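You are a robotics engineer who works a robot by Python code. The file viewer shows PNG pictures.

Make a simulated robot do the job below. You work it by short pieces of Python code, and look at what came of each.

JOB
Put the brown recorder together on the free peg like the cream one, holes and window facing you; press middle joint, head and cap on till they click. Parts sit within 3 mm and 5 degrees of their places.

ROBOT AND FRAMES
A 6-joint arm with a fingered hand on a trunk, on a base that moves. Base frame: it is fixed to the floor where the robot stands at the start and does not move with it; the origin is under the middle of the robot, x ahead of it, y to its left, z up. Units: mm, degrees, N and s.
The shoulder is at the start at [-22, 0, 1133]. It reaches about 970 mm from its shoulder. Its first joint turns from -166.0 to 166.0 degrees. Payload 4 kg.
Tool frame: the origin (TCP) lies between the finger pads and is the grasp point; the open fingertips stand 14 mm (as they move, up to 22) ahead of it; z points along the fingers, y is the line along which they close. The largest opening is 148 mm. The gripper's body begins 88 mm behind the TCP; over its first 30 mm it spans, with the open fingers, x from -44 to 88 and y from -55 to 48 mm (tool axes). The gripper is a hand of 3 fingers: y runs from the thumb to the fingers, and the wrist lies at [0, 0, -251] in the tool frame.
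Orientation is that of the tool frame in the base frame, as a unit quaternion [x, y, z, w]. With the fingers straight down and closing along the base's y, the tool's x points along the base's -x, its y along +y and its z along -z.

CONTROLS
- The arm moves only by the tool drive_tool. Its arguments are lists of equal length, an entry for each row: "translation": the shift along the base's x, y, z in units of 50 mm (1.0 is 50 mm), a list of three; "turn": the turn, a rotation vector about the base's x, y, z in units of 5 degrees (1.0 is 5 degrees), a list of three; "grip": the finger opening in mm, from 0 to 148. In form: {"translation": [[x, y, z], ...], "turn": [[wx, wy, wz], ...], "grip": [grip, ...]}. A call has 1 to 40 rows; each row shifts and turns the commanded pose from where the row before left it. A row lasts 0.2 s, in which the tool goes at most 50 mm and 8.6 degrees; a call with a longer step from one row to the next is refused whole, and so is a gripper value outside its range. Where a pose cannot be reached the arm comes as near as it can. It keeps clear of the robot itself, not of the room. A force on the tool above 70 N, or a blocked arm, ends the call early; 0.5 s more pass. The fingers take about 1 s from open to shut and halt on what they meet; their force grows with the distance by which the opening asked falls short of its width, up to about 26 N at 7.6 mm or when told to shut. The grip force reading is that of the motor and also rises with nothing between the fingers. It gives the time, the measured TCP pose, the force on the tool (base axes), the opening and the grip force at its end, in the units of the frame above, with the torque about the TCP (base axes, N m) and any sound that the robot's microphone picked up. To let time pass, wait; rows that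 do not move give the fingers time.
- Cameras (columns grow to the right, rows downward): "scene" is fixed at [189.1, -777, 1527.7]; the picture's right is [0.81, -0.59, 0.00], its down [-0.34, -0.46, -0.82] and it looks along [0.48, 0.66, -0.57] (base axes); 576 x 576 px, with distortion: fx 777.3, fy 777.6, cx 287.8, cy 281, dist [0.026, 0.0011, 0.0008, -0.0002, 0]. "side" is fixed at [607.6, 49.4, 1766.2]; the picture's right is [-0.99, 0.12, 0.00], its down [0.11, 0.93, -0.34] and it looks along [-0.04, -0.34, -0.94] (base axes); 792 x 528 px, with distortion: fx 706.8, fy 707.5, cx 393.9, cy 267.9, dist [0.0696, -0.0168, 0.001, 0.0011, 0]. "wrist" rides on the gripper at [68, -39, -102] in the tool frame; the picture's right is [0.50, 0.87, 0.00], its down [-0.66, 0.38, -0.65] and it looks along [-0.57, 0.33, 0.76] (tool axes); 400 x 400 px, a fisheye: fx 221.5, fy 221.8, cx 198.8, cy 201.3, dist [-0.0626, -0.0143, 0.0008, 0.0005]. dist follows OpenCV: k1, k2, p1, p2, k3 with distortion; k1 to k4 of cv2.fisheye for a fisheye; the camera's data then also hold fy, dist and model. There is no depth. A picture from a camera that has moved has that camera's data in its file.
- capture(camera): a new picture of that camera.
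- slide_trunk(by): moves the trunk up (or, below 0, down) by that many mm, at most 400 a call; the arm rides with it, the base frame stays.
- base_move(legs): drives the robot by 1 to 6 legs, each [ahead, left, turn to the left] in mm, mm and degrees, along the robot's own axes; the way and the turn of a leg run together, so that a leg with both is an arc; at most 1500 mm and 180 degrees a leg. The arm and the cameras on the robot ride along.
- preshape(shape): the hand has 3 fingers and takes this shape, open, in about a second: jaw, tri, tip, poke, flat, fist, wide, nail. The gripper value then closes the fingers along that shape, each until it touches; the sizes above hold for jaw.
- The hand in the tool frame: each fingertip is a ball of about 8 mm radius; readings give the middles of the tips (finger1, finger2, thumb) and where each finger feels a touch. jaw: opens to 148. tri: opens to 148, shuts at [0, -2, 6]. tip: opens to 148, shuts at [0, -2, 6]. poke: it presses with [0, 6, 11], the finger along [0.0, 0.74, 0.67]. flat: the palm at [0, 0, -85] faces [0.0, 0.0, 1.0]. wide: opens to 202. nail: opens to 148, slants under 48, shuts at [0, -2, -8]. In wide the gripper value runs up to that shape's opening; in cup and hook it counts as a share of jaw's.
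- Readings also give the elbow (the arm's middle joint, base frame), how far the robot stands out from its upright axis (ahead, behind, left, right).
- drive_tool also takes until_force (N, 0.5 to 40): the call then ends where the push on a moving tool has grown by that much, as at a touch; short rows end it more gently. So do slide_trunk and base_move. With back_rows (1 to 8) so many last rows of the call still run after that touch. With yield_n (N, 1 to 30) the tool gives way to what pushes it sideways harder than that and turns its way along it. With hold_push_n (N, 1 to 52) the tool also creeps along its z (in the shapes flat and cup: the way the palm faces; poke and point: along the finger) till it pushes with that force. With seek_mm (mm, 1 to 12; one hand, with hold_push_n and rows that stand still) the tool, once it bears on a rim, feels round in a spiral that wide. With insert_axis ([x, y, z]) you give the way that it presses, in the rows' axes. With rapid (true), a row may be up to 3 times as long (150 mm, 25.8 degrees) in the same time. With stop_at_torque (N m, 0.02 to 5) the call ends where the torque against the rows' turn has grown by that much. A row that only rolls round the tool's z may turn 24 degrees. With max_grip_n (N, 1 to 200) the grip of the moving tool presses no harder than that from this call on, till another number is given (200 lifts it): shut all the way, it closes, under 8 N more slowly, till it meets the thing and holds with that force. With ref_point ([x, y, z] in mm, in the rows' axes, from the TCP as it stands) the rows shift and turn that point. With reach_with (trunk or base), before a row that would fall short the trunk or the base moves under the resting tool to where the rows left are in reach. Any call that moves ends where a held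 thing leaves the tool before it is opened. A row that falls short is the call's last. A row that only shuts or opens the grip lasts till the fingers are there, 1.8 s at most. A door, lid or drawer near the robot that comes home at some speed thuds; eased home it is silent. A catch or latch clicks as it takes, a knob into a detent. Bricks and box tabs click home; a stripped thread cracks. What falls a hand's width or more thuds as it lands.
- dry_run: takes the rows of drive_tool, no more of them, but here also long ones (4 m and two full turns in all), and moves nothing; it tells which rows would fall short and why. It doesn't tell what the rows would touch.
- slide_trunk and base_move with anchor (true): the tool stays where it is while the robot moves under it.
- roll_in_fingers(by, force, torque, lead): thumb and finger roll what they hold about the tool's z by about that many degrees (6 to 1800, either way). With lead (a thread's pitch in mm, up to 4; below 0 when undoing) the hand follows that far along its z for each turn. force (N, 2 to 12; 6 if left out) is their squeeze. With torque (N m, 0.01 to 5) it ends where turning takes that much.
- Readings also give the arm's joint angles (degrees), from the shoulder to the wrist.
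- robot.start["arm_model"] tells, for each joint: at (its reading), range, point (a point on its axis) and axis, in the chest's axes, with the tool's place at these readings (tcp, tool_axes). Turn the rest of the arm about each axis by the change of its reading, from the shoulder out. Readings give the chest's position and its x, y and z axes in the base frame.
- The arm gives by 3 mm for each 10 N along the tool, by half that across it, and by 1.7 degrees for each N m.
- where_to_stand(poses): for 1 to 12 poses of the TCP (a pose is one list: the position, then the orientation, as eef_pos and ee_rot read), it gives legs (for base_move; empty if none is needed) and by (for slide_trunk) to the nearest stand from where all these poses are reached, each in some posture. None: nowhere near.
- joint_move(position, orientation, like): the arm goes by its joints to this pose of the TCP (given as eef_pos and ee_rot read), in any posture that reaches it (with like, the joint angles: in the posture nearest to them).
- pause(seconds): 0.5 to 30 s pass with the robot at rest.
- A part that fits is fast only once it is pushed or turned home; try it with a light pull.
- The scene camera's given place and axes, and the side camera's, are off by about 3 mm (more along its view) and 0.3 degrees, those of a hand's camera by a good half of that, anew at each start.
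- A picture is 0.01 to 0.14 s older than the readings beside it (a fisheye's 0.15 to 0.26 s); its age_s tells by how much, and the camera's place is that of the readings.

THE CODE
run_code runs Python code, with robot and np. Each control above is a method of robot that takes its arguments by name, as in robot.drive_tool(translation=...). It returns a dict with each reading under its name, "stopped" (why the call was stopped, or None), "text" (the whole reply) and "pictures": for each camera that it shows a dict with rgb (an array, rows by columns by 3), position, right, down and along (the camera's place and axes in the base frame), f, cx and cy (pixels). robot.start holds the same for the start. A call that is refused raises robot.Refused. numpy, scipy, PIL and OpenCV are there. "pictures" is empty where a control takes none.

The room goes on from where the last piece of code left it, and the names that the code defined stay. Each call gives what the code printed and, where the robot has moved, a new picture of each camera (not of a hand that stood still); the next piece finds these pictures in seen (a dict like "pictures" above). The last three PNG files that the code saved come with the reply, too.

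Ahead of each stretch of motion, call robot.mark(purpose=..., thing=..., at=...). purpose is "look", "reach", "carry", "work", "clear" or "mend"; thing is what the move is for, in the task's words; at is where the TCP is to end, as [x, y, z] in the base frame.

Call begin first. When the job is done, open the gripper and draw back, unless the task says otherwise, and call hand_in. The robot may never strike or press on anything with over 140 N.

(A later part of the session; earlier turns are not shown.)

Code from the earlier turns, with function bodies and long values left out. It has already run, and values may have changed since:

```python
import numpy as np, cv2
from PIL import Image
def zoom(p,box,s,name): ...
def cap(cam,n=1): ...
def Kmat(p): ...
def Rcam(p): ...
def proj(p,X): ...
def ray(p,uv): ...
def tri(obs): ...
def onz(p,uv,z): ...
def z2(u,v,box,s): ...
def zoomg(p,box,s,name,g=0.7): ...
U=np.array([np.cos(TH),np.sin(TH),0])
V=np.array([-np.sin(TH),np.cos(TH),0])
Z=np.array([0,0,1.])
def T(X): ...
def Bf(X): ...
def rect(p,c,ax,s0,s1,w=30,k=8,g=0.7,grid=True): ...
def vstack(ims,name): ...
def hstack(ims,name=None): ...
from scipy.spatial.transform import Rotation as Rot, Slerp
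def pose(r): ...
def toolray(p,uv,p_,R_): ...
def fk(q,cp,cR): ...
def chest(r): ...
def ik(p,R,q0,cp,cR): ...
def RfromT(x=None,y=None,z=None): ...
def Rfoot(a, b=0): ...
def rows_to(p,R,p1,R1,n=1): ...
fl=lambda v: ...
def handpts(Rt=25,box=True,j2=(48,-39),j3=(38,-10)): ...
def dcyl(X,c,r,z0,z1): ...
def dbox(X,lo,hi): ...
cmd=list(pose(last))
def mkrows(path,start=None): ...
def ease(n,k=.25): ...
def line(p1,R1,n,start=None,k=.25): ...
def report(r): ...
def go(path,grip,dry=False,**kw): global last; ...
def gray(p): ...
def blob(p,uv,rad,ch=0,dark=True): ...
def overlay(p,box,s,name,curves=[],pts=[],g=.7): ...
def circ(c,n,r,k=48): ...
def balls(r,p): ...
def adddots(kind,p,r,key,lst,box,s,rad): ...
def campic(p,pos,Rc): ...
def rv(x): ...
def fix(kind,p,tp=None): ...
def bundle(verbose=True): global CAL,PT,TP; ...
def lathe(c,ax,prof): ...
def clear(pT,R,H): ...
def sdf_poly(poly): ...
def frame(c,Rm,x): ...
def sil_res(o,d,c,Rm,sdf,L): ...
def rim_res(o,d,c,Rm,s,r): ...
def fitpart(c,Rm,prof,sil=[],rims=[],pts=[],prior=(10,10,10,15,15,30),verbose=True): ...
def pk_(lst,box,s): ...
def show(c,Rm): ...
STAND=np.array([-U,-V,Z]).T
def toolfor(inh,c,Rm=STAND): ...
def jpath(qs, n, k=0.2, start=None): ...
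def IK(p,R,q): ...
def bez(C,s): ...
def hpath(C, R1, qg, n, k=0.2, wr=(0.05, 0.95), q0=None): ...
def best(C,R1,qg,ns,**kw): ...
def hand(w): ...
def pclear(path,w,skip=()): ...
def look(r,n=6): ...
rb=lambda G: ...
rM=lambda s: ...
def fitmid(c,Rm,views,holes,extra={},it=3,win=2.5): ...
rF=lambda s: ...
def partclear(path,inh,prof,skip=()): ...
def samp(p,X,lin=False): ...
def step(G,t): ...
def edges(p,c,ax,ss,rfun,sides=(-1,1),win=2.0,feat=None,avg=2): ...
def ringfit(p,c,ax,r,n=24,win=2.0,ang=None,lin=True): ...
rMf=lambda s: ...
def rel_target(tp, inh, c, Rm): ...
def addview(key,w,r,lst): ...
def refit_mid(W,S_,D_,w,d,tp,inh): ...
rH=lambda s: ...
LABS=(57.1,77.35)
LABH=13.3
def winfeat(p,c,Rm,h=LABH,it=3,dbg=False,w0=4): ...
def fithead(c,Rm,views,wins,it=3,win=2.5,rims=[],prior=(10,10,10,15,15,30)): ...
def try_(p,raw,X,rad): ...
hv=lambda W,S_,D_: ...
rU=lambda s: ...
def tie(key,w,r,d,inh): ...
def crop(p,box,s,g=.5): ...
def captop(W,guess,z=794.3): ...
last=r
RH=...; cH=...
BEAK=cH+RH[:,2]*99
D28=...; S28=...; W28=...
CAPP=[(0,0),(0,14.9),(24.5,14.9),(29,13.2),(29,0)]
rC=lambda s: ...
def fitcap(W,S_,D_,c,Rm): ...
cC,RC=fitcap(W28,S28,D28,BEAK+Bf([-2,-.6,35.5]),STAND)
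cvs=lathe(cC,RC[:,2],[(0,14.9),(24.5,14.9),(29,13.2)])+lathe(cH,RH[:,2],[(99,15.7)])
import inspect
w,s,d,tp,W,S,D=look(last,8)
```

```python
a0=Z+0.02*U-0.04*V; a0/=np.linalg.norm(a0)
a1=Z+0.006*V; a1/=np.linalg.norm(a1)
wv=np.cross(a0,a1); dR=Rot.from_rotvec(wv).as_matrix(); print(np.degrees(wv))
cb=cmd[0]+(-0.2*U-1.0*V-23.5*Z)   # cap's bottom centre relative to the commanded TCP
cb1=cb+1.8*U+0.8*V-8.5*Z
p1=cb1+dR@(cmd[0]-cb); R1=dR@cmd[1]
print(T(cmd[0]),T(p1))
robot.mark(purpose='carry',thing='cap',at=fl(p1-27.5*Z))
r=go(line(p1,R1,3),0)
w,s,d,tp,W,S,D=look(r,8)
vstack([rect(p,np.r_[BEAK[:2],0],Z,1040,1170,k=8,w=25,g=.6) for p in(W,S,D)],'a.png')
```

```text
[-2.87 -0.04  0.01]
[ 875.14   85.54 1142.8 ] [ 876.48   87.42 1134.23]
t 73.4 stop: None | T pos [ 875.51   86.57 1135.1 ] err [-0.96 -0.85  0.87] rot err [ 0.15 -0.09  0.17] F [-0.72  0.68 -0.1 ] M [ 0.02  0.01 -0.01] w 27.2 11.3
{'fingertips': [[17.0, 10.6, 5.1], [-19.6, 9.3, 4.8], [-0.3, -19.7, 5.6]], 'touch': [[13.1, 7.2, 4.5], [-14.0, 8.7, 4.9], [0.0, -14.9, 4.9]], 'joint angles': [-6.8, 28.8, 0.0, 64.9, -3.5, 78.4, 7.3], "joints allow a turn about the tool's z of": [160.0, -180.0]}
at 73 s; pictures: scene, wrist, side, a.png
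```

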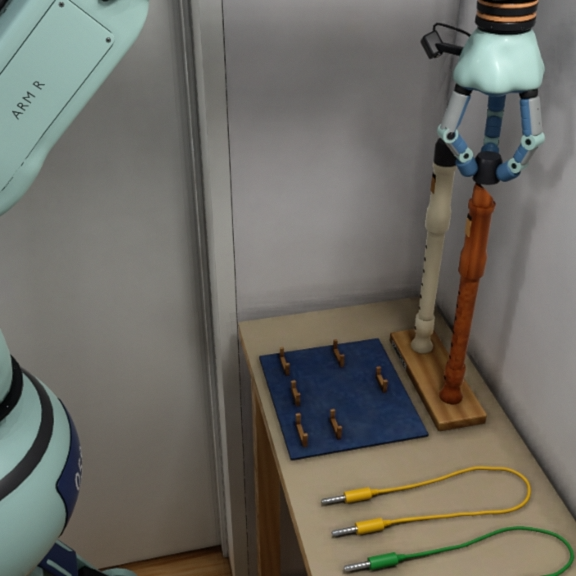

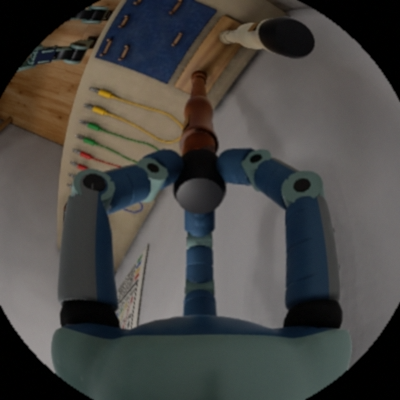

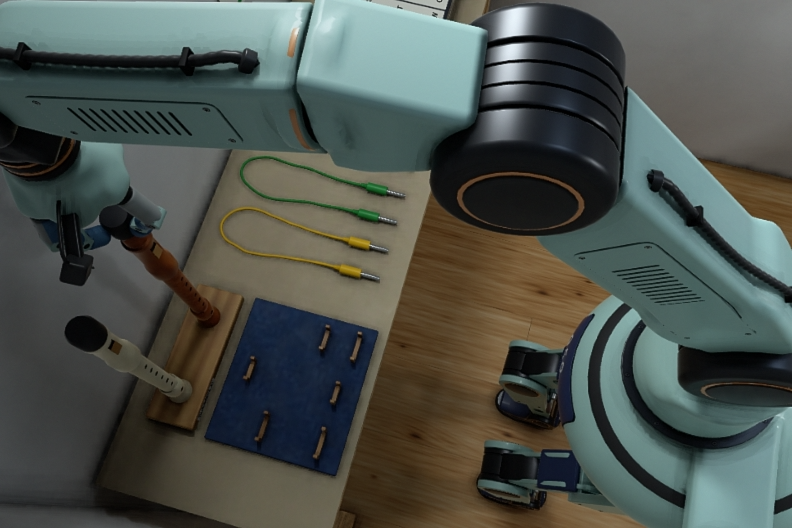

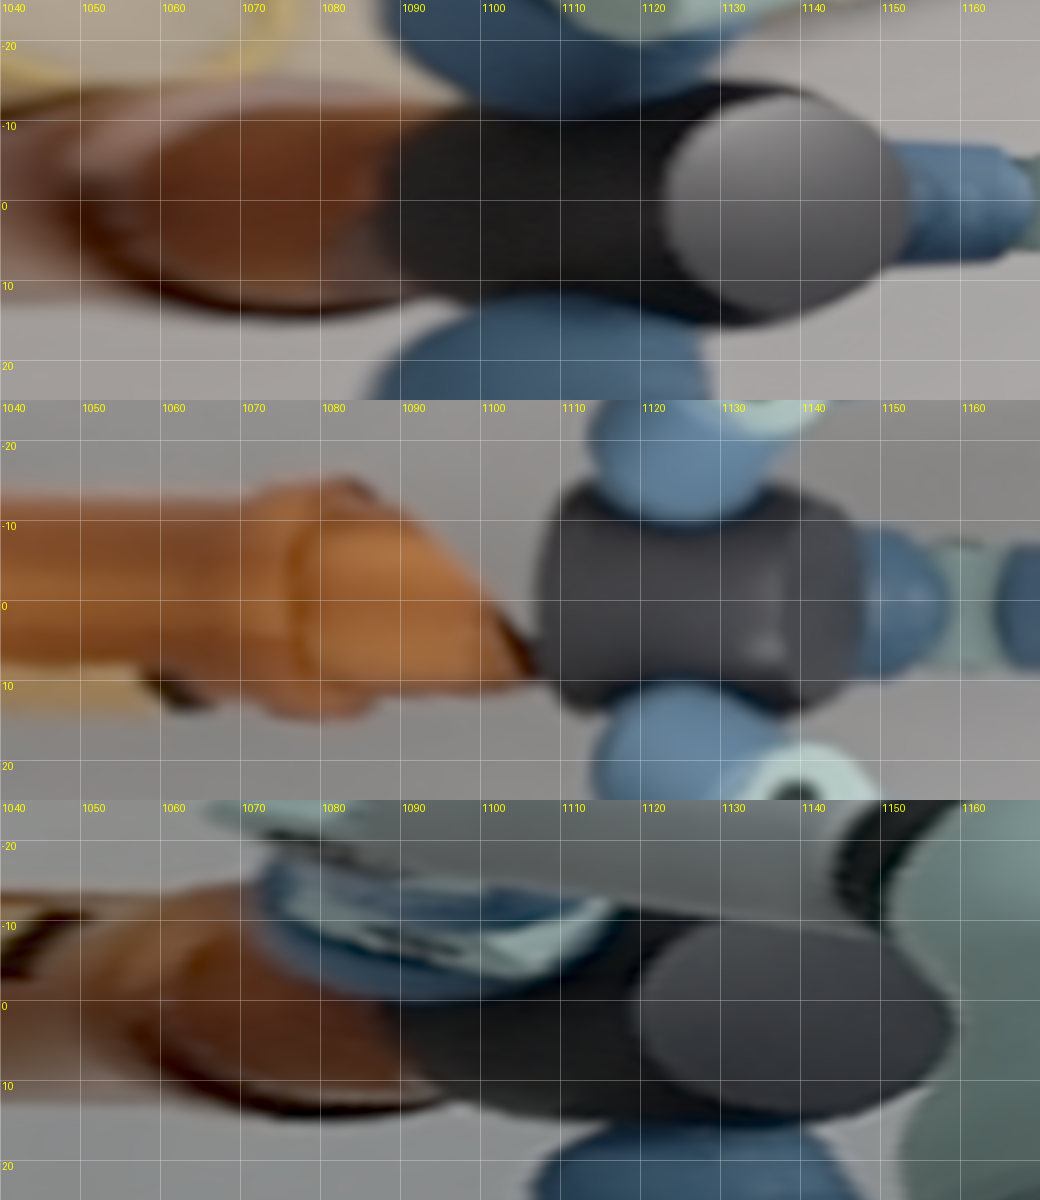

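```python
p0=cmd[0].copy();R0=cmd[1]
off=-0.5*U-0.1*V
path=[(p0+off-1.5*Z,R0)]+[(p0+off-z*Z,R0) for z in (4,7.5,11.5,15.5,19,21.5)]
r=go(path,0,until_force=6)
w,s,d,tp,W,S,D=look(r,6)
vstack([rect(p,np.r_[BEAK[:2],0],Z,1030,1160,k=8,w=25,g=.6) for p in(W,S,D)],'a.png')
```

```text
t 75.3 stop: None | T pos [ 875.56   86.7  1112.2 ] err [-0.41 -0.62 -0.53] rot err [ 0.15 -0.09  0.17] F [-0.02  0.32 -0.1 ] M [-0.01 -0.   -0.02] w 27.2 10.6
{'fingertips': [[17.0, 10.6, 5.1], [-19.6, 9.3, 4.8], [-0.3, -19.7, 5.6]], 'touch': [[13.1, 7.0, 4.9], [-13.4, 8.2, 4.7], [-0.3, -14.6, 5.1]], 'joint angles': [-6.7, 29.2, 0.0, 67.8, -3.5, 75.0, 7.5], "joints allow a turn about the tool's z of": [160.0, -180.0]}
at 75 s; pictures: scene, wrist, side, a.png
```

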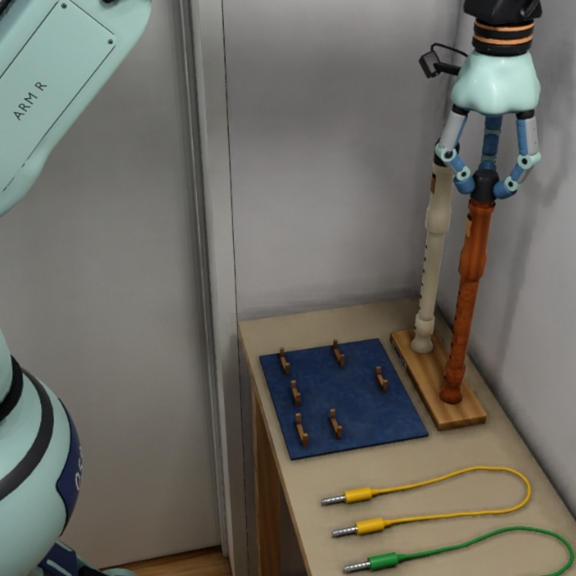

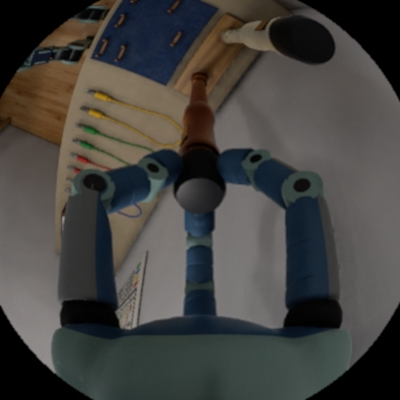

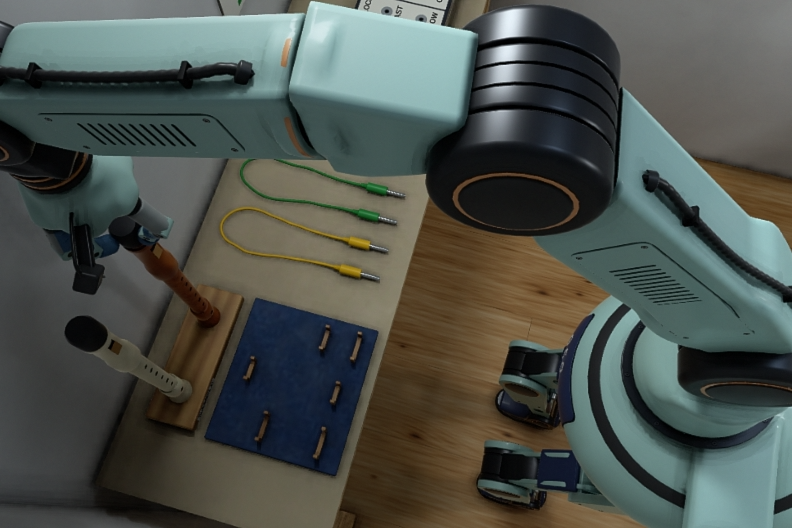

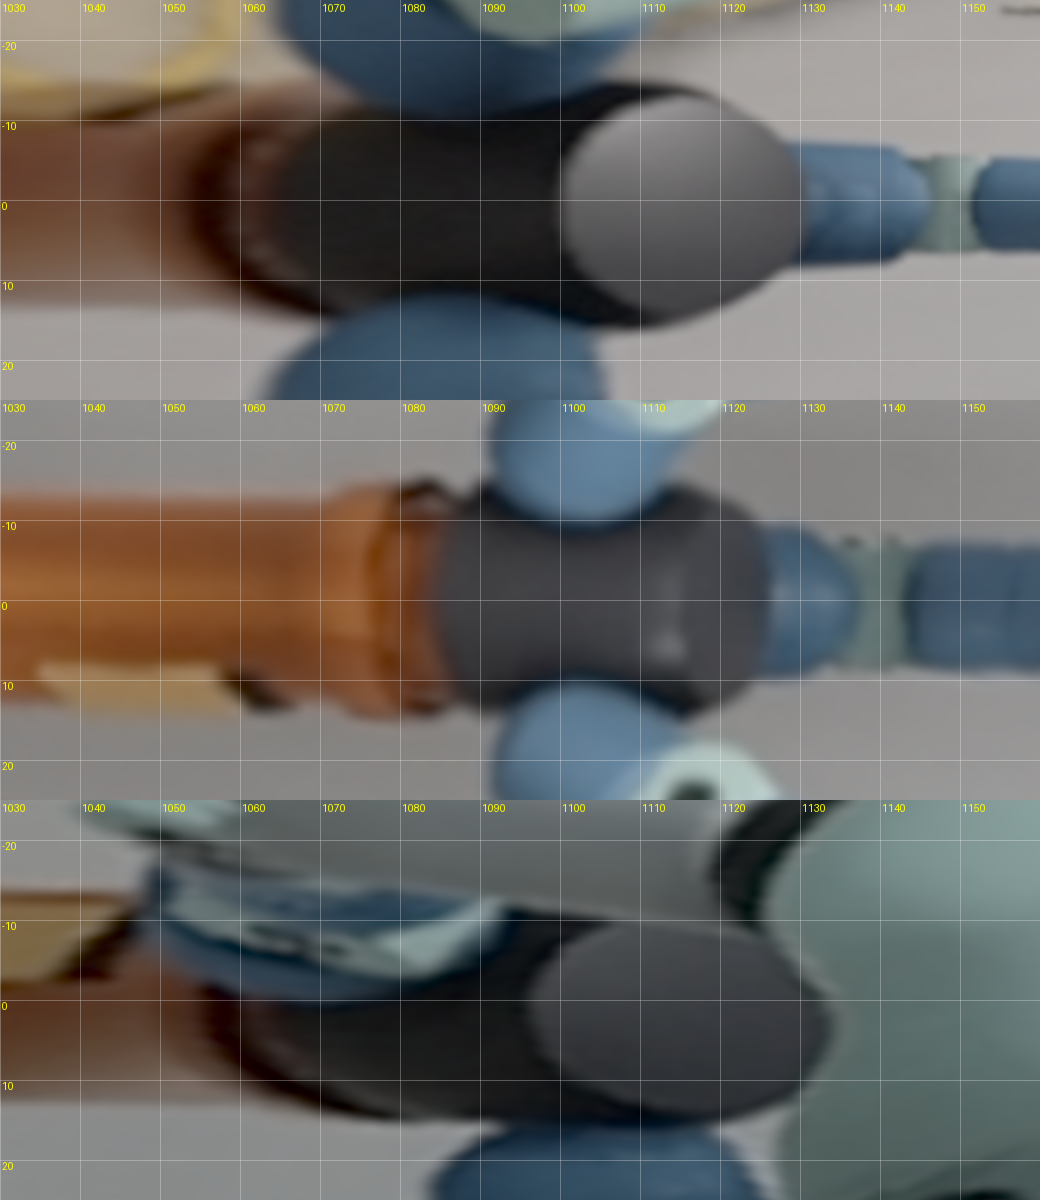

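```python
p0=cmd[0].copy();R0=cmd[1]
robot.mark(purpose='work',thing='cap',at=fl(p0-8*Z))
path=[(p0-z*Z,R0) for z in (2,4,5.5,7,8.5,10,11.2,12.2)]
r=go(path,0,until_force=26)
print(r['text'])
w,s,d,tp,W,S,D=look(r,6)
vstack([rect(p,np.r_[BEAK[:2],0],Z,1030,1160,k=8,w=25,g=.6) for p in(W,S,D)],'a.png')
```

```text
t 77.1 stop: None | T pos [ 876.     87.21 1104.8 ] err [ 0.03 -0.11  4.27] rot err [0.22 0.   0.11] F [ 0.34 -0.29  6.7 ] M [0.02 0.03 0.01] w 27.2 16.0
{'fingertips': [[17.0, 10.6, 5.1], [-17.7, 11.6, 5.0], [-0.3, -19.7, 5.6]], 'touch': [[12.9, 7.2, 4.7], [-13.3, 8.2, 5.3], [-0.9, -15.0, 4.7]], 'joint angles': [-6.7, 29.4, 0.0, 69.1, -3.5, 73.6, 7.5], "joints allow a turn about the tool's z of": [160.0, -180.0]}
time: 77.1
eef_pos: [841.8, -257.6, 1104.8]
ee_rot: [0.832, 0.555, -0.012, 0.02]
wrist_force: [0.2, -0.4, 6.7]
torque: [0.03, 0.02, 0.01]
gripper_width: 27.2
gripper_force: 16.0
shape: jaw
fingertips: [[17.0, 10.6, 5.1], [-17.7, 11.6, 5.0], [-0.3, -19.7, 5.6]]
touch: [[12.9, 7.2, 4.7], [-13.3, 8.2, 5.3], [-0.9, -15.0, 4.7]]
joint angles: [-6.7, 29.4, 0.0, 69.1, -3.5, 73.6, 7.5]
elbow: [511.5, -150.5, 1411.8]
joints allow a turn about the tool's z of: [160.0, -180.0]
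trunk travel left (down, up): [-282.0, 35.0]
robot x, y, heading: [285.6, -89.7, -22.4]
stands out: [622.0, 273.0, 359.0, 260.0]
chest position: [240.6, -66.7, 1135.6]
chest axes: [[0.9158, -0.382, -0.1243], [0.385, 0.9229, 0.0], [0.1147, -0.0479, 0.9922]]
at 77 s; pictures: scene, wrist, side, a.png
```

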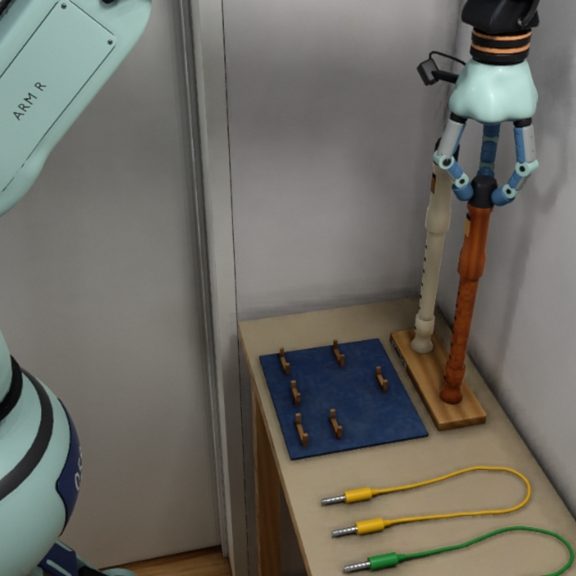

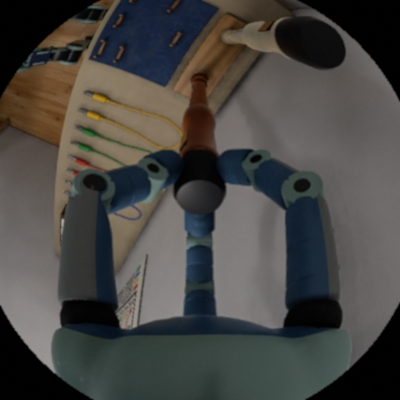

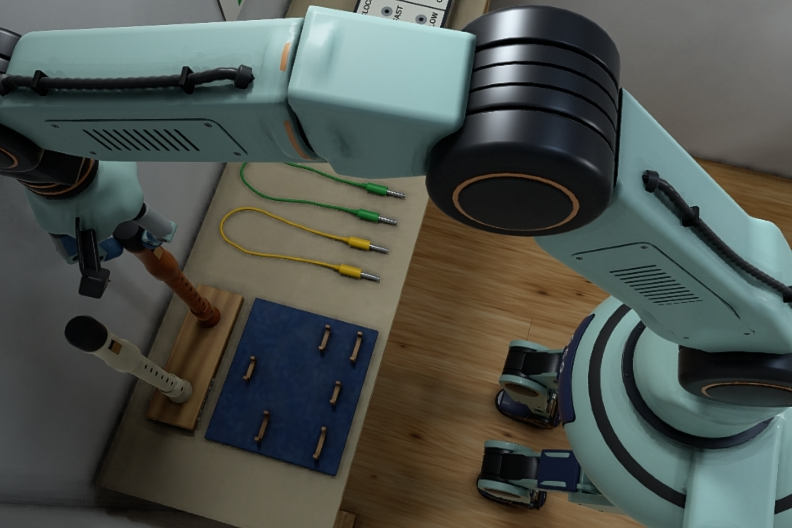

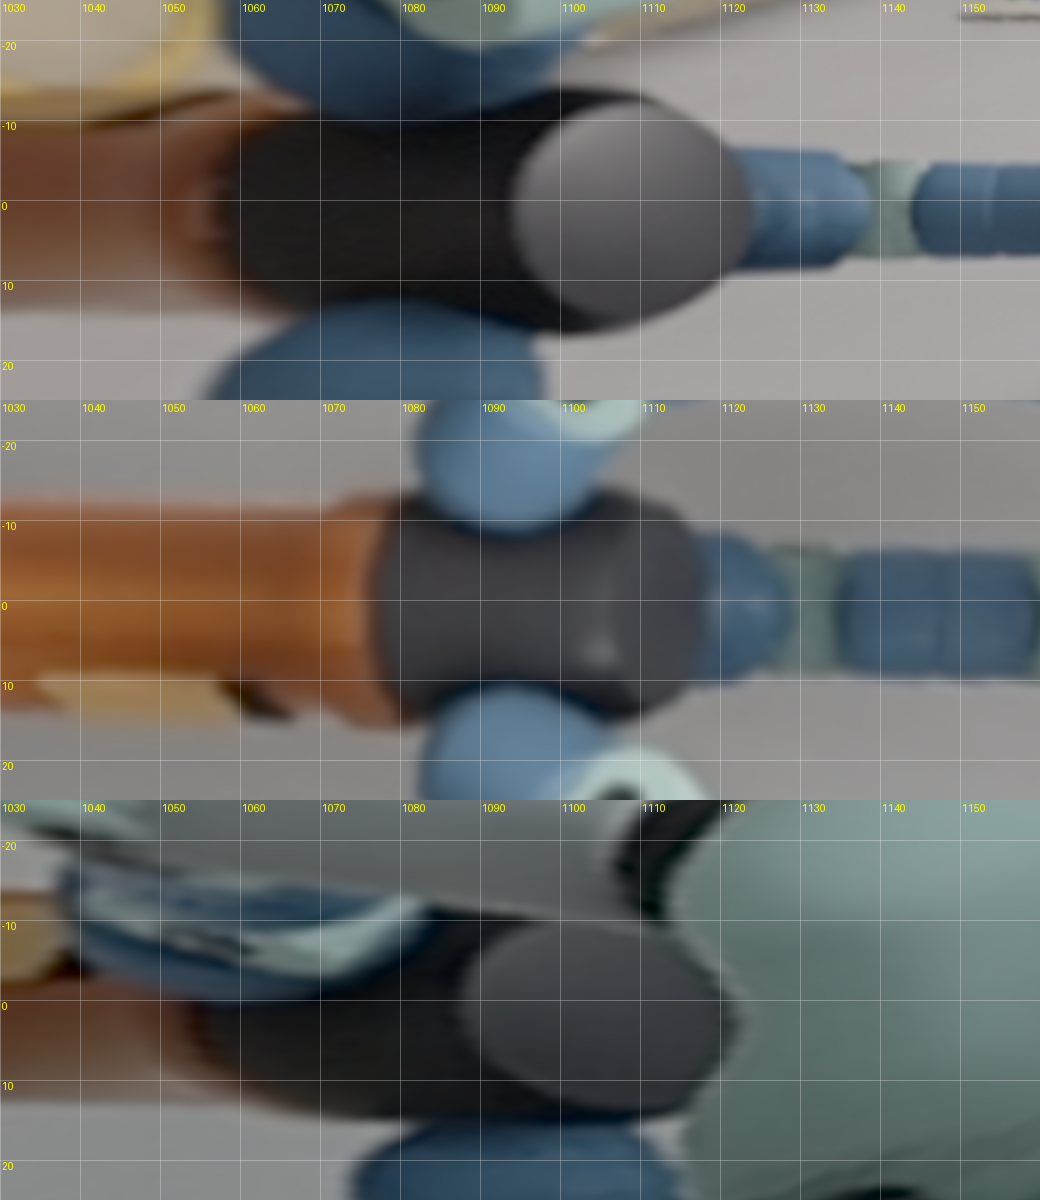

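```python
p0=cmd[0].copy();R0=cmd[1]
path=[(p0-z*Z,R0) for z in (1.3,2.6,3.6,4.2)]
r=go(path,0,until_force=16)
print(r['text'])
w,s,d,tp,W,S,D=look(r,6)
vstack([rect(p,np.r_[BEAK[:2],0],Z,1030,1160,k=8,w=25,g=.6) for p in(W,S,D)],'a.png')
```

```text
t 78.3 stop: None | T pos [ 874.3    86.61 1104.8 ] err [-1.67 -0.71  8.47] rot err [ 0.25 -0.16  0.11] F [-0.44 -0.51 14.9 ] M [0.01 0.04 0.  ] w 27.9 16.1
{'fingertips': [[15.7, 10.1, 4.8], [-19.8, 9.5, 5.2], [-0.3, -19.7, 5.6]], 'touch': [[12.3, 7.3, 4.5], [-13.3, 8.1, 4.4], [0.3, -15.1, 5.1]], 'joint angles': [-6.7, 29.4, 0.0, 69.3, -3.5, 73.2, 7.5], "joints allow a turn about the tool's z of": [160.0, -180.0], 'heard': 'snap'}
time: 78.3
eef_pos: [840.0, -257.5, 1104.8]
ee_rot: [0.832, 0.555, -0.011, 0.021]
wrist_force: [-0.6, -0.3, 14.9]
torque: [0.02, 0.03, 0.0]
gripper_width: 27.9
gripper_force: 16.1
shape: jaw
fingertips: [[15.7, 10.1, 4.8], [-19.8, 9.5, 5.2], [-0.3, -19.7, 5.6]]
touch: [[12.3, 7.3, 4.5], [-13.3, 8.1, 4.4], [0.3, -15.1, 5.1]]
joint angles: [-6.7, 29.4, 0.0, 69.3, -3.5, 73.2, 7.5]
elbow: [511.5, -150.5, 1411.8]
joints allow a turn about the tool's z of: [160.0, -180.0]
trunk travel left (down, up): [-282.0, 35.0]
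robot x, y, heading: [285.6, -89.7, -22.4]
stands out: [621.0, 273.0, 359.0, 260.0]
chest position: [240.2, -66.5, 1136.6]
chest axes: [[0.9158, -0.3821, -0.1236], [0.385, 0.9229, 0.0001], [0.1141, -0.0477, 0.9923]]
heard: snap
at 78 s; pictures: scene, wrist, side, a.png
```

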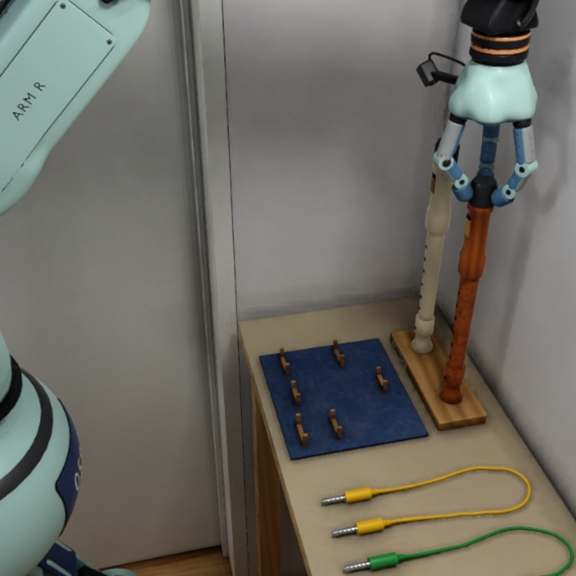

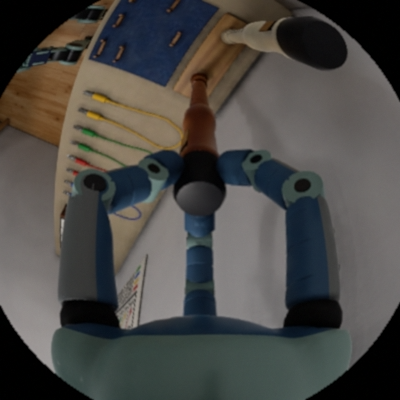

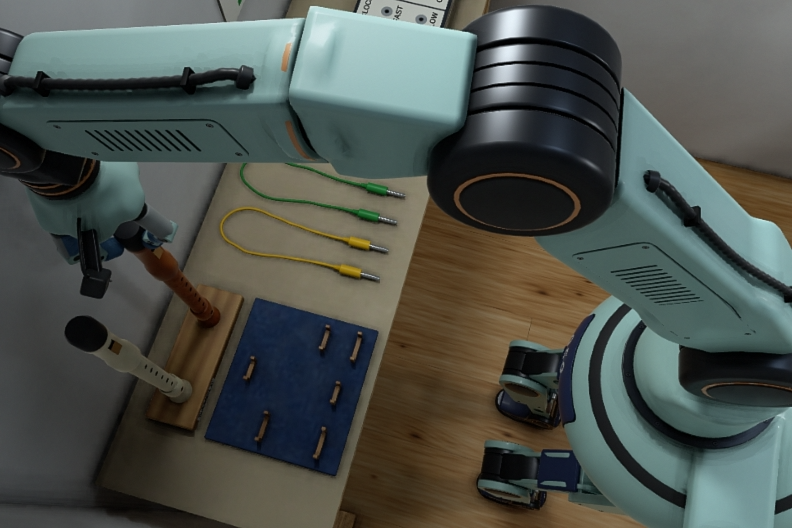

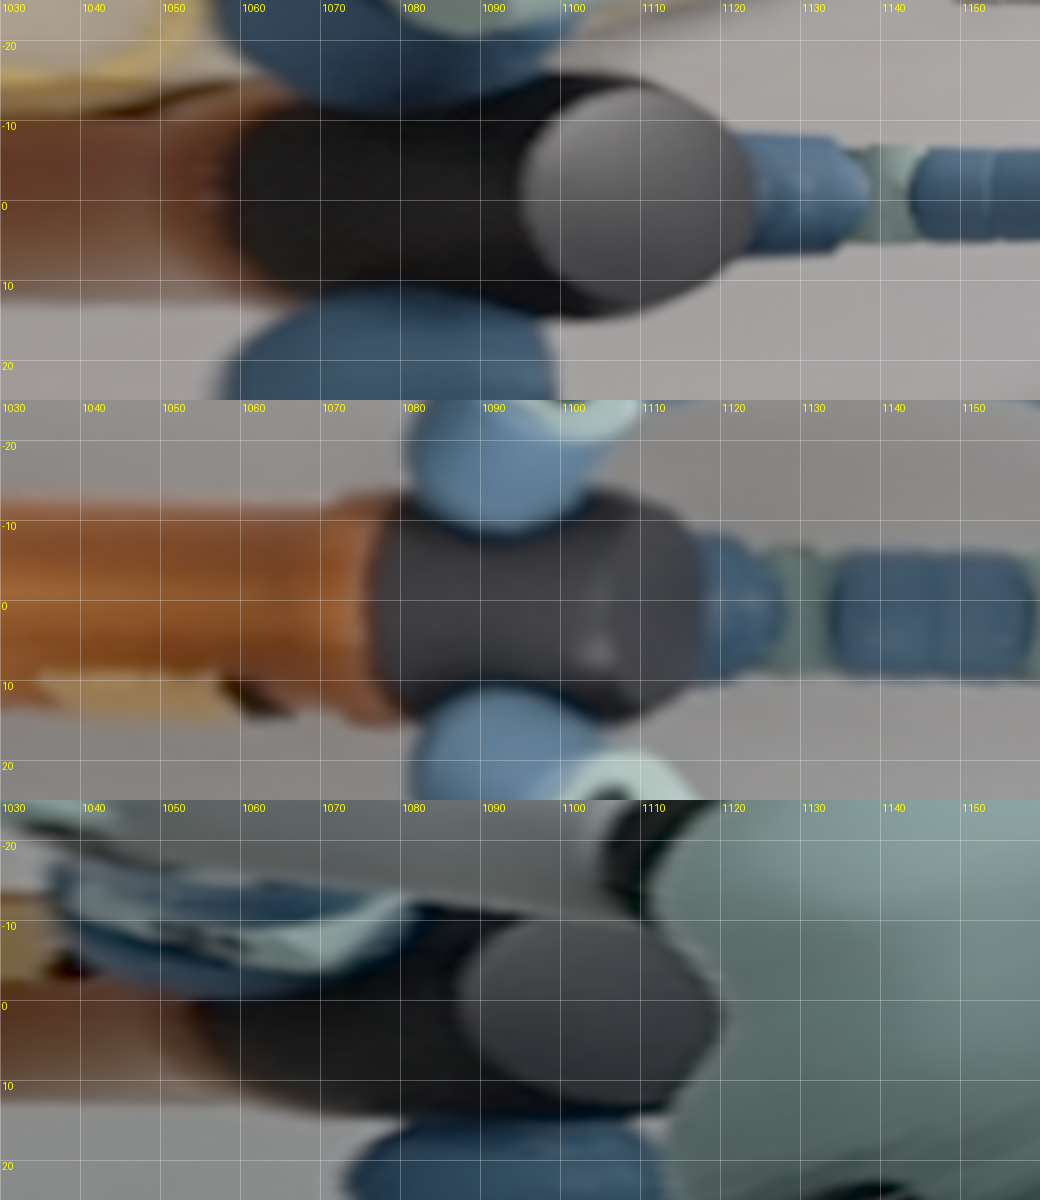

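```python
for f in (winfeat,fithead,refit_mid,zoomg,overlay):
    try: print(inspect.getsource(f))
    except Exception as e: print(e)
print({k:np.round(T(v),1) if np.size(v)==3 else v for k,v in PT.items()})
print(STAND)
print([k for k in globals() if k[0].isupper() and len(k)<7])
```

```text
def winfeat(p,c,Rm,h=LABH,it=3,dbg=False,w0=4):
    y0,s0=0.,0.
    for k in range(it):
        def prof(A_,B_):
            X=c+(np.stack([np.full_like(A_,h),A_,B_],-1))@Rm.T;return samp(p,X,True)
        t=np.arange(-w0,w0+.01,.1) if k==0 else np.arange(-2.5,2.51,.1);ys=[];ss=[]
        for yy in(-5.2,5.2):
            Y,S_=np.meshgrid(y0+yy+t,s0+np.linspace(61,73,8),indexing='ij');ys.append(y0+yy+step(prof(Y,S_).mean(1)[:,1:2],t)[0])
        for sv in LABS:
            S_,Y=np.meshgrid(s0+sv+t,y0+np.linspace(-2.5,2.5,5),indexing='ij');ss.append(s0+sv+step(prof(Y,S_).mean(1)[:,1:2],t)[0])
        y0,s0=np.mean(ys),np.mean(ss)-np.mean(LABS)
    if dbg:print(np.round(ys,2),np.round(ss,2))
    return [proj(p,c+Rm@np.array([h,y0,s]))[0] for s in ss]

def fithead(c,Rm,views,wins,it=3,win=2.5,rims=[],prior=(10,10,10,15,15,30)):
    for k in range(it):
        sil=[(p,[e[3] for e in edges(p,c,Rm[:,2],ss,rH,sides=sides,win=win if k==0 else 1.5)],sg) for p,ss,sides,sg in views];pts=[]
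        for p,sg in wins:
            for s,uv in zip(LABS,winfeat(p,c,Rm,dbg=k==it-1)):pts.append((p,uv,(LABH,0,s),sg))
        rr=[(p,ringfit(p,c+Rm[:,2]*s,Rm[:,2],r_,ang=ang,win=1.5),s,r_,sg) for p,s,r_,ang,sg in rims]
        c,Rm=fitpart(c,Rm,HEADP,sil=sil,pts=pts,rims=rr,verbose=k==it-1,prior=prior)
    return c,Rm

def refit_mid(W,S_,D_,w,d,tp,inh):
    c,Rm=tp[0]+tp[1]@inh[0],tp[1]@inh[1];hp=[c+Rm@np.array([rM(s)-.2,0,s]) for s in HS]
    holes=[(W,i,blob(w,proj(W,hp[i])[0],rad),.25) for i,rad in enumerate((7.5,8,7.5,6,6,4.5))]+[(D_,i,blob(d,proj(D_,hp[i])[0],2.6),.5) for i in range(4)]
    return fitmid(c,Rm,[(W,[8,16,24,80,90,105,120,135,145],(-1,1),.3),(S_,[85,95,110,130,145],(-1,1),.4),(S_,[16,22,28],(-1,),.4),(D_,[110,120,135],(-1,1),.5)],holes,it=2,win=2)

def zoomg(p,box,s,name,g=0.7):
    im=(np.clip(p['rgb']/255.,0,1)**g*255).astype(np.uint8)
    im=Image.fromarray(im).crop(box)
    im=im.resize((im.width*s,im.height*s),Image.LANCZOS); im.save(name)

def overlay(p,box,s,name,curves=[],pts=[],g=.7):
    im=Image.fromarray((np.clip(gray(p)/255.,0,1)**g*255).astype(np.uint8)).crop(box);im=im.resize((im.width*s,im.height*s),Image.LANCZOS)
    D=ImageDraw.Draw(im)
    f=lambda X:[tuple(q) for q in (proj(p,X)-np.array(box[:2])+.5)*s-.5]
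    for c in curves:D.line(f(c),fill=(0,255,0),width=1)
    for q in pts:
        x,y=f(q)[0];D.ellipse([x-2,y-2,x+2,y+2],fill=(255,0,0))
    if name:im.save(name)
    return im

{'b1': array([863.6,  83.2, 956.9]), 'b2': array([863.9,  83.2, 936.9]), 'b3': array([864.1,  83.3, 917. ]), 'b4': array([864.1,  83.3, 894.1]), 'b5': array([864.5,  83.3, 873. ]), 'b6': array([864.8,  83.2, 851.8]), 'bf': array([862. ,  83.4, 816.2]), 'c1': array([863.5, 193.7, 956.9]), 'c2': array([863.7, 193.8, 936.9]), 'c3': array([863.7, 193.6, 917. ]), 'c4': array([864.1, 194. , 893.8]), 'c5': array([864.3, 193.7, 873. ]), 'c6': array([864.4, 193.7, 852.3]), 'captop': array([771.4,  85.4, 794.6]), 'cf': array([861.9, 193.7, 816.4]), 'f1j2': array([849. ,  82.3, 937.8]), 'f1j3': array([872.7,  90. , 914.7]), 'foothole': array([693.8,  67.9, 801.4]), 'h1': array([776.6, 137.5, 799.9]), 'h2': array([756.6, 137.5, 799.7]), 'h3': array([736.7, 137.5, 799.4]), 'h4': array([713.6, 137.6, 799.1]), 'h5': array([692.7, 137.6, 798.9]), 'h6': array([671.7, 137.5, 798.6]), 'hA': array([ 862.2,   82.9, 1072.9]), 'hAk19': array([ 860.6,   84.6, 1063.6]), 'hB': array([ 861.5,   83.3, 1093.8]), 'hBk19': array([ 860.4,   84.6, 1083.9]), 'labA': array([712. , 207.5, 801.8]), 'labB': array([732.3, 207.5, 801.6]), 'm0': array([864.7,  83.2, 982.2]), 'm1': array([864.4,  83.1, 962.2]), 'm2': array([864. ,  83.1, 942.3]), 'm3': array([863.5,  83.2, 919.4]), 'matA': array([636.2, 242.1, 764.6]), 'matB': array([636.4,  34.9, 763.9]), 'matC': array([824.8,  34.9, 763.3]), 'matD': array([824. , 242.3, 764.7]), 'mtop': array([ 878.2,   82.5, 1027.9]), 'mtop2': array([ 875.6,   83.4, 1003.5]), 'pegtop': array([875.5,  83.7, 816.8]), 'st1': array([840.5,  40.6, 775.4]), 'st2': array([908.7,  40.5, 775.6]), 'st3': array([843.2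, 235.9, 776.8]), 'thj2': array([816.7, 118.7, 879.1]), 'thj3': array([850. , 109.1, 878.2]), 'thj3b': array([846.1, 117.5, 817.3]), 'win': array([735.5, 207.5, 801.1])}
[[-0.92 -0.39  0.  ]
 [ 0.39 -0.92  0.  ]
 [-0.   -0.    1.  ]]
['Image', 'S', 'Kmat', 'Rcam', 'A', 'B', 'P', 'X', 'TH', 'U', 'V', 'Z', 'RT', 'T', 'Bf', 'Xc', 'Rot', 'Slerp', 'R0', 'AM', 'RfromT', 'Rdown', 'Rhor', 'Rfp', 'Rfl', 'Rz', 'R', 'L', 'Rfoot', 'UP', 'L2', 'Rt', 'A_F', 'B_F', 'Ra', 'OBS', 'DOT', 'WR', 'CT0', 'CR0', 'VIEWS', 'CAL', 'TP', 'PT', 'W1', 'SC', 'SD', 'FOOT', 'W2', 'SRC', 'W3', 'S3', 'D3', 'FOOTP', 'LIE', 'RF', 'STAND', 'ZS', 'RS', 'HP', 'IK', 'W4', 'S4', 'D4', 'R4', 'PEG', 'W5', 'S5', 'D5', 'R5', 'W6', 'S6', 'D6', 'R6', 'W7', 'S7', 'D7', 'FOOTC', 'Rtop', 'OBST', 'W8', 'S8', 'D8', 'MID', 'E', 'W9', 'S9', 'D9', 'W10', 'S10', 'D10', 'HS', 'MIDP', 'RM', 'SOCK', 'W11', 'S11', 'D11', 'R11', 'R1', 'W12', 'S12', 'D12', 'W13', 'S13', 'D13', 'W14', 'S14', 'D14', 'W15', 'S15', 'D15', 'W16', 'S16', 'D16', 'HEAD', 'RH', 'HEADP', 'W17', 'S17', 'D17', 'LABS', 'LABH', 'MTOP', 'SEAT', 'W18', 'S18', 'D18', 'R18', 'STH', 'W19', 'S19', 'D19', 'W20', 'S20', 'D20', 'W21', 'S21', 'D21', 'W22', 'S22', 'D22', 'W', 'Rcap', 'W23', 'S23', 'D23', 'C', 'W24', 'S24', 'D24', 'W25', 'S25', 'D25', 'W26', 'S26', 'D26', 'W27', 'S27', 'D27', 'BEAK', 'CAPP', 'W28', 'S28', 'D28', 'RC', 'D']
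at 78 s; pictures: none, as the robot has not moved
```

```python
w,s,d,tp,W,S,D=look(last,12)
def rprof(z):
    z=np.atleast_1d(z);return z
def axisfit(views,c0,zs):
    # centre line from silhouettes: returns per-view offsets
    out=[]
    for p,nm in views:
        print(nm)
cB=Bf(np.array([875.6,83.7,0.]));cCr=Bf(np.array([875.6,193.8,0.]))
print(cB,cCr,LABH,LABS,T(cH),RH)
ims=[rect(S,cB,Z,980,1120,k=7,w=22,g=.7),rect(S,cCr,Z,980,1120,k=7,w=22,g=.7),rect(D,cB,Z,980,1120,k=7,w=22,g=.6),rect(D,cCr,Z,980,1120,k=7,w=22,g=.7)]
vstack(ims,'a.png')
ims=[rect(W,cB,Z,800,1080,k=4,w=25,g=.6),rect(W,cCr,Z,800,1080,k=4,w=25,g=.6),rect(S,cB,Z,770,1050,k=4,w=22,g=.7),rect(S,cCr,Z,770,1050,k=4,w=22,g=.7),rect(D,cB,Z,770,1050,k=4,w=22,g=.6),rect(D,cCr,Z,770,1050,k=4,w=22,g=.7)]
vstack(ims,'b.png')
```

```text
[ 840.07 -260.68    0.  ] [ 882.56 -159.11    0.  ] 13.3 (57.1, 77.35) [875.53  83.27 984.31] [[-0.95 -0.31  0.01]
 [ 0.31 -0.95  0.01]
 [ 0.    0.01  1.  ]]
at 78 s; pictures: a.png, b.png
```

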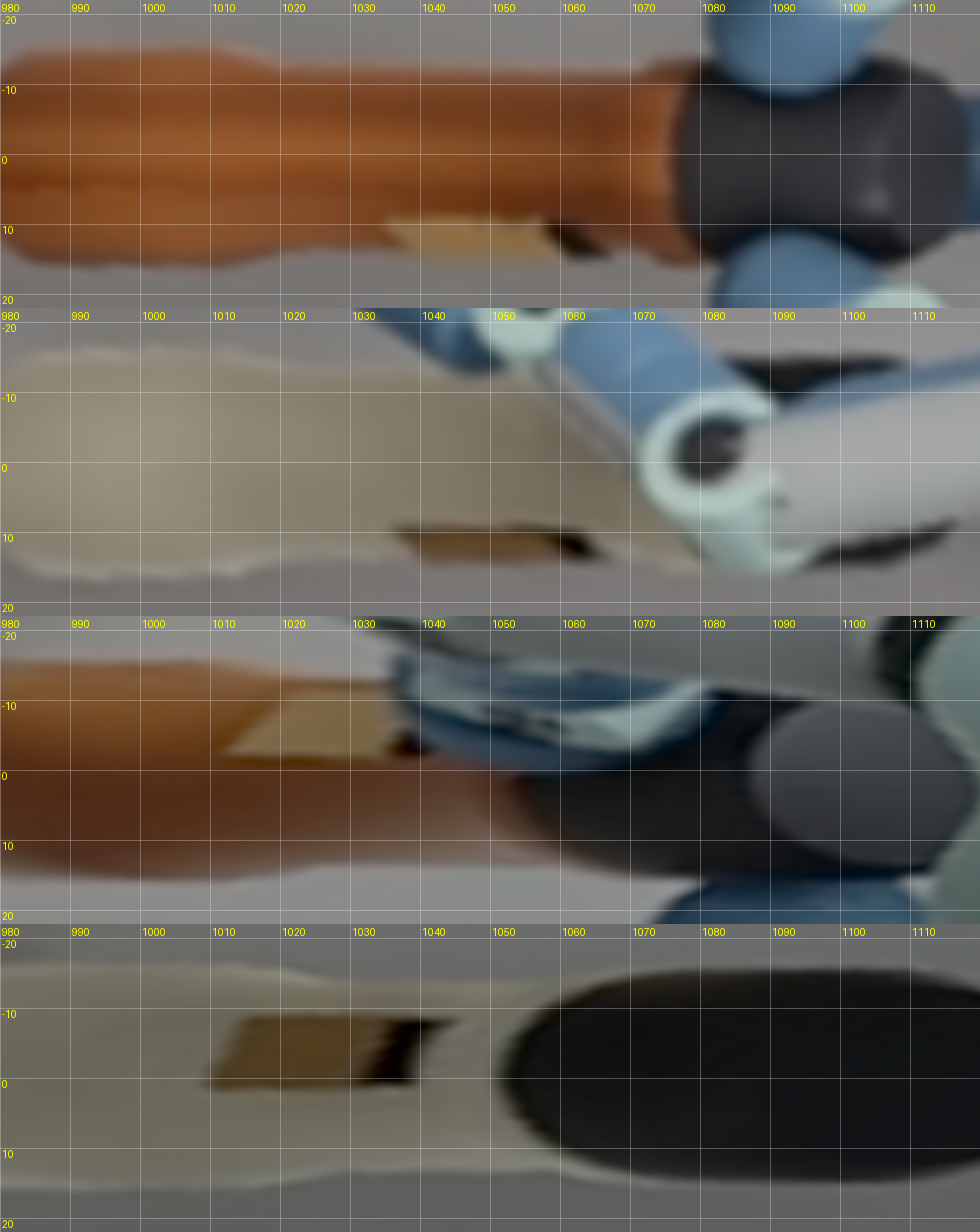

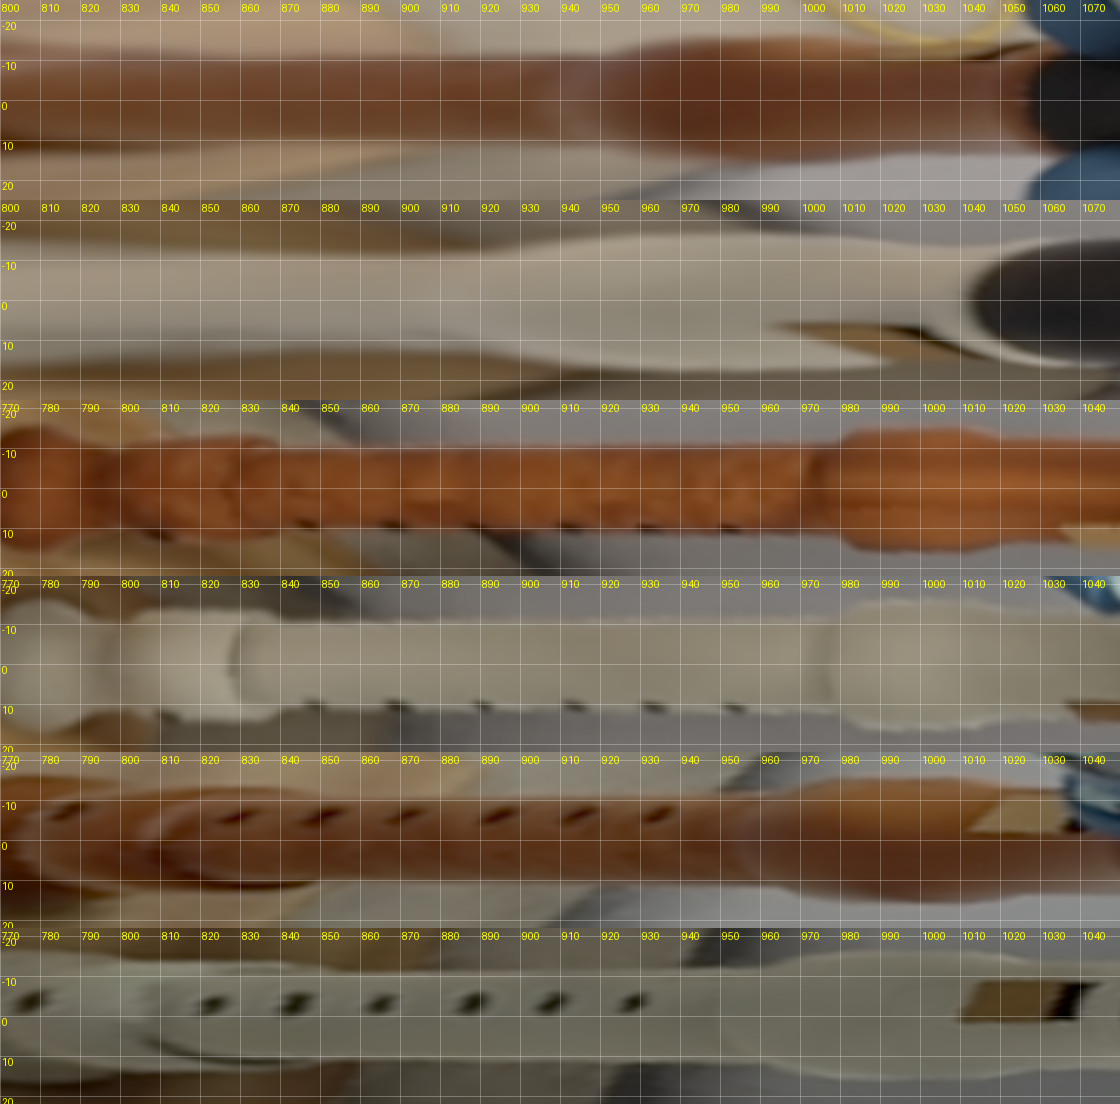

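```python
p0=cmd[0].copy();R0=cmd[1]
p1=p0+6.5*Z
pe=Bf(np.array([730.,55.,1185.]))
robot.mark(purpose='clear',thing='cap',at=fl(pe))
r=go([(p1,R0)]*2,[0,52])
print(r['gripper_width'],r.get('touch'))
if r['gripper_width']>45 and not r['stopped']:
    C=[p1,p1+50*Z,p1+82*Z,p1+85*Z-30*U-6*V,pe]
    path=[(bez(C,s_),R0) for s_ in ease(10,.3)]
    print(np.round([T(q[0]) for q in path],0))
    go(path,52,dry=True)
```

```text
t 79.5 stop: None | T pos [ 874.21   86.57 1105.1 ] err [-1.76 -0.75  2.27] rot err [-0.26 -0.09  0.17] F [ 0.73 -0.45  0.5 ] M [-0.   -0.02 -0.02] w 53.3 0.0
{'fingertips': [[28.9, 17.2, 4.8], [-29.5, 16.7, 5.7], [-0.5, -33.9, 6.4]], 'joint angles': [-6.9, 29.3, 0.0, 69.4, -4.0, 73.4, 7.9], "joints allow a turn about the tool's z of": [160.0, -180.0]}
53.3 None
[[ 876.   87. 1110.]
 [ 876.   87. 1125.]
 [ 874.   87. 1144.]
 [ 869.   86. 1161.]
 [ 859.   84. 1172.]
 [ 842.   80. 1180.]
 [ 815.   74. 1185.]
 [ 778.   66. 1186.]
 [ 747.   59. 1185.]
 [ 730.   55. 1185.]]
10 rows, max step 38.07522444224901 0.0 every row is in reach
fingertips at the last pose, as now bent (base frame): [[721.0, -211.0, 1180.0], [699.0, -266.0, 1182.0], [663.0, -218.0, 1180.0]]
at 80 s; pictures: scene, wrist, side
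```

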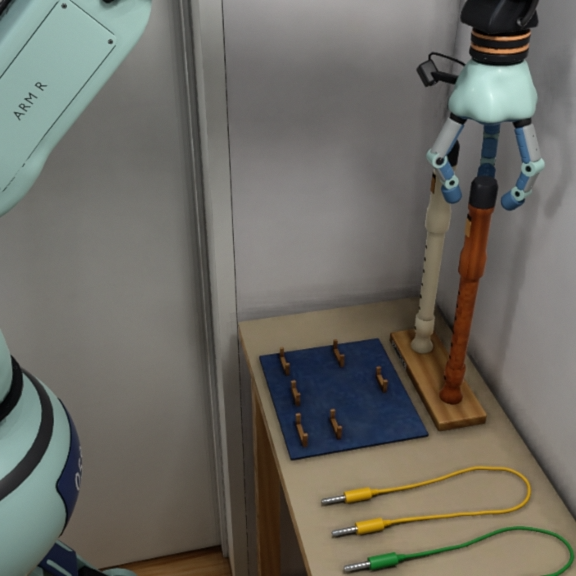

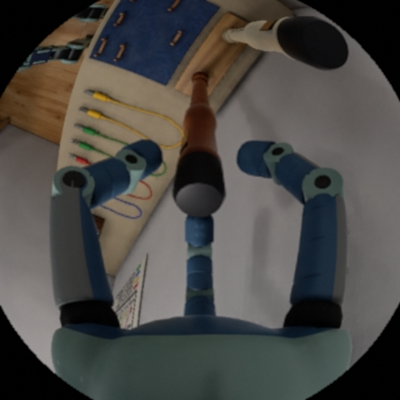

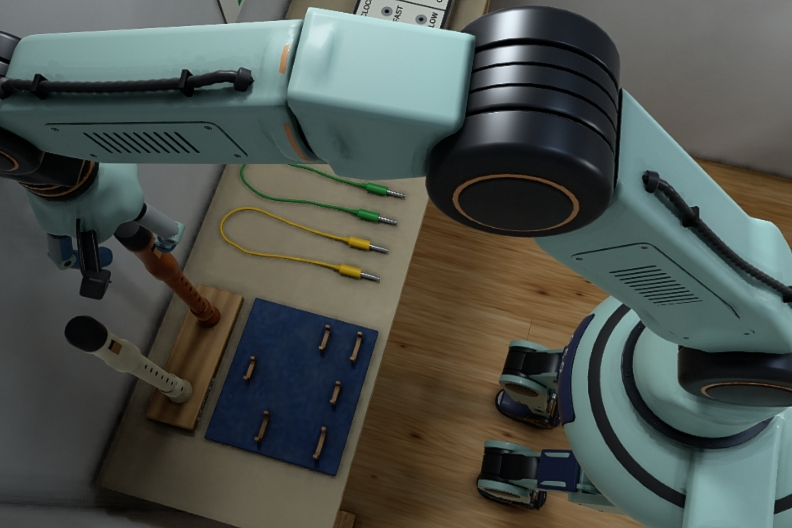

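```python
r=go(path,52)
w,s,d,tp,W,S,D=look(r,12)
ims=[rect(S,cB,Z,760,1130,k=3,w=25,g=.7),rect(S,cCr,Z,760,1130,k=3,w=25,g=.7),rect(D,cB,Z,760,1130,k=3,w=25,g=.6),rect(D,cCr,Z,760,1130,k=3,w=25,g=.7),rect(W,cB,Z,760,1130,k=3,w=25,g=.6),rect(W,cCr,Z,760,1130,k=3,w=25,g=.6)]
vstack(ims,'a.png')
ims=[rect(p,c,Z,980,1130,k=7,w=20,g=.6) for p in (S,D,W) for c in (cB,cCr)]
vstack(ims,'b.png')
```

```text
t 82.0 stop: None | T pos [ 729.15   55.8  1186.3 ] err [-0.85  0.8   1.3 ] rot err [-0.32 -0.19  0.11] F [-0.09 -0.04  0.5 ] M [-0.03  0.01  0.  ] w 53.2 0.1
{'fingertips': [[28.9, 17.2, 4.8], [-29.5, 16.7, 5.7], [-0.5, -33.9, 6.4]], 'joint angles': [-5.0, 3.1, 0.0, 95.5, -3.8, 73.2, 6.0], "joints allow a turn about the tool's z of": [160.0, -170.0]}
at 82 s; pictures: scene, wrist, side, a.png, b.png
```

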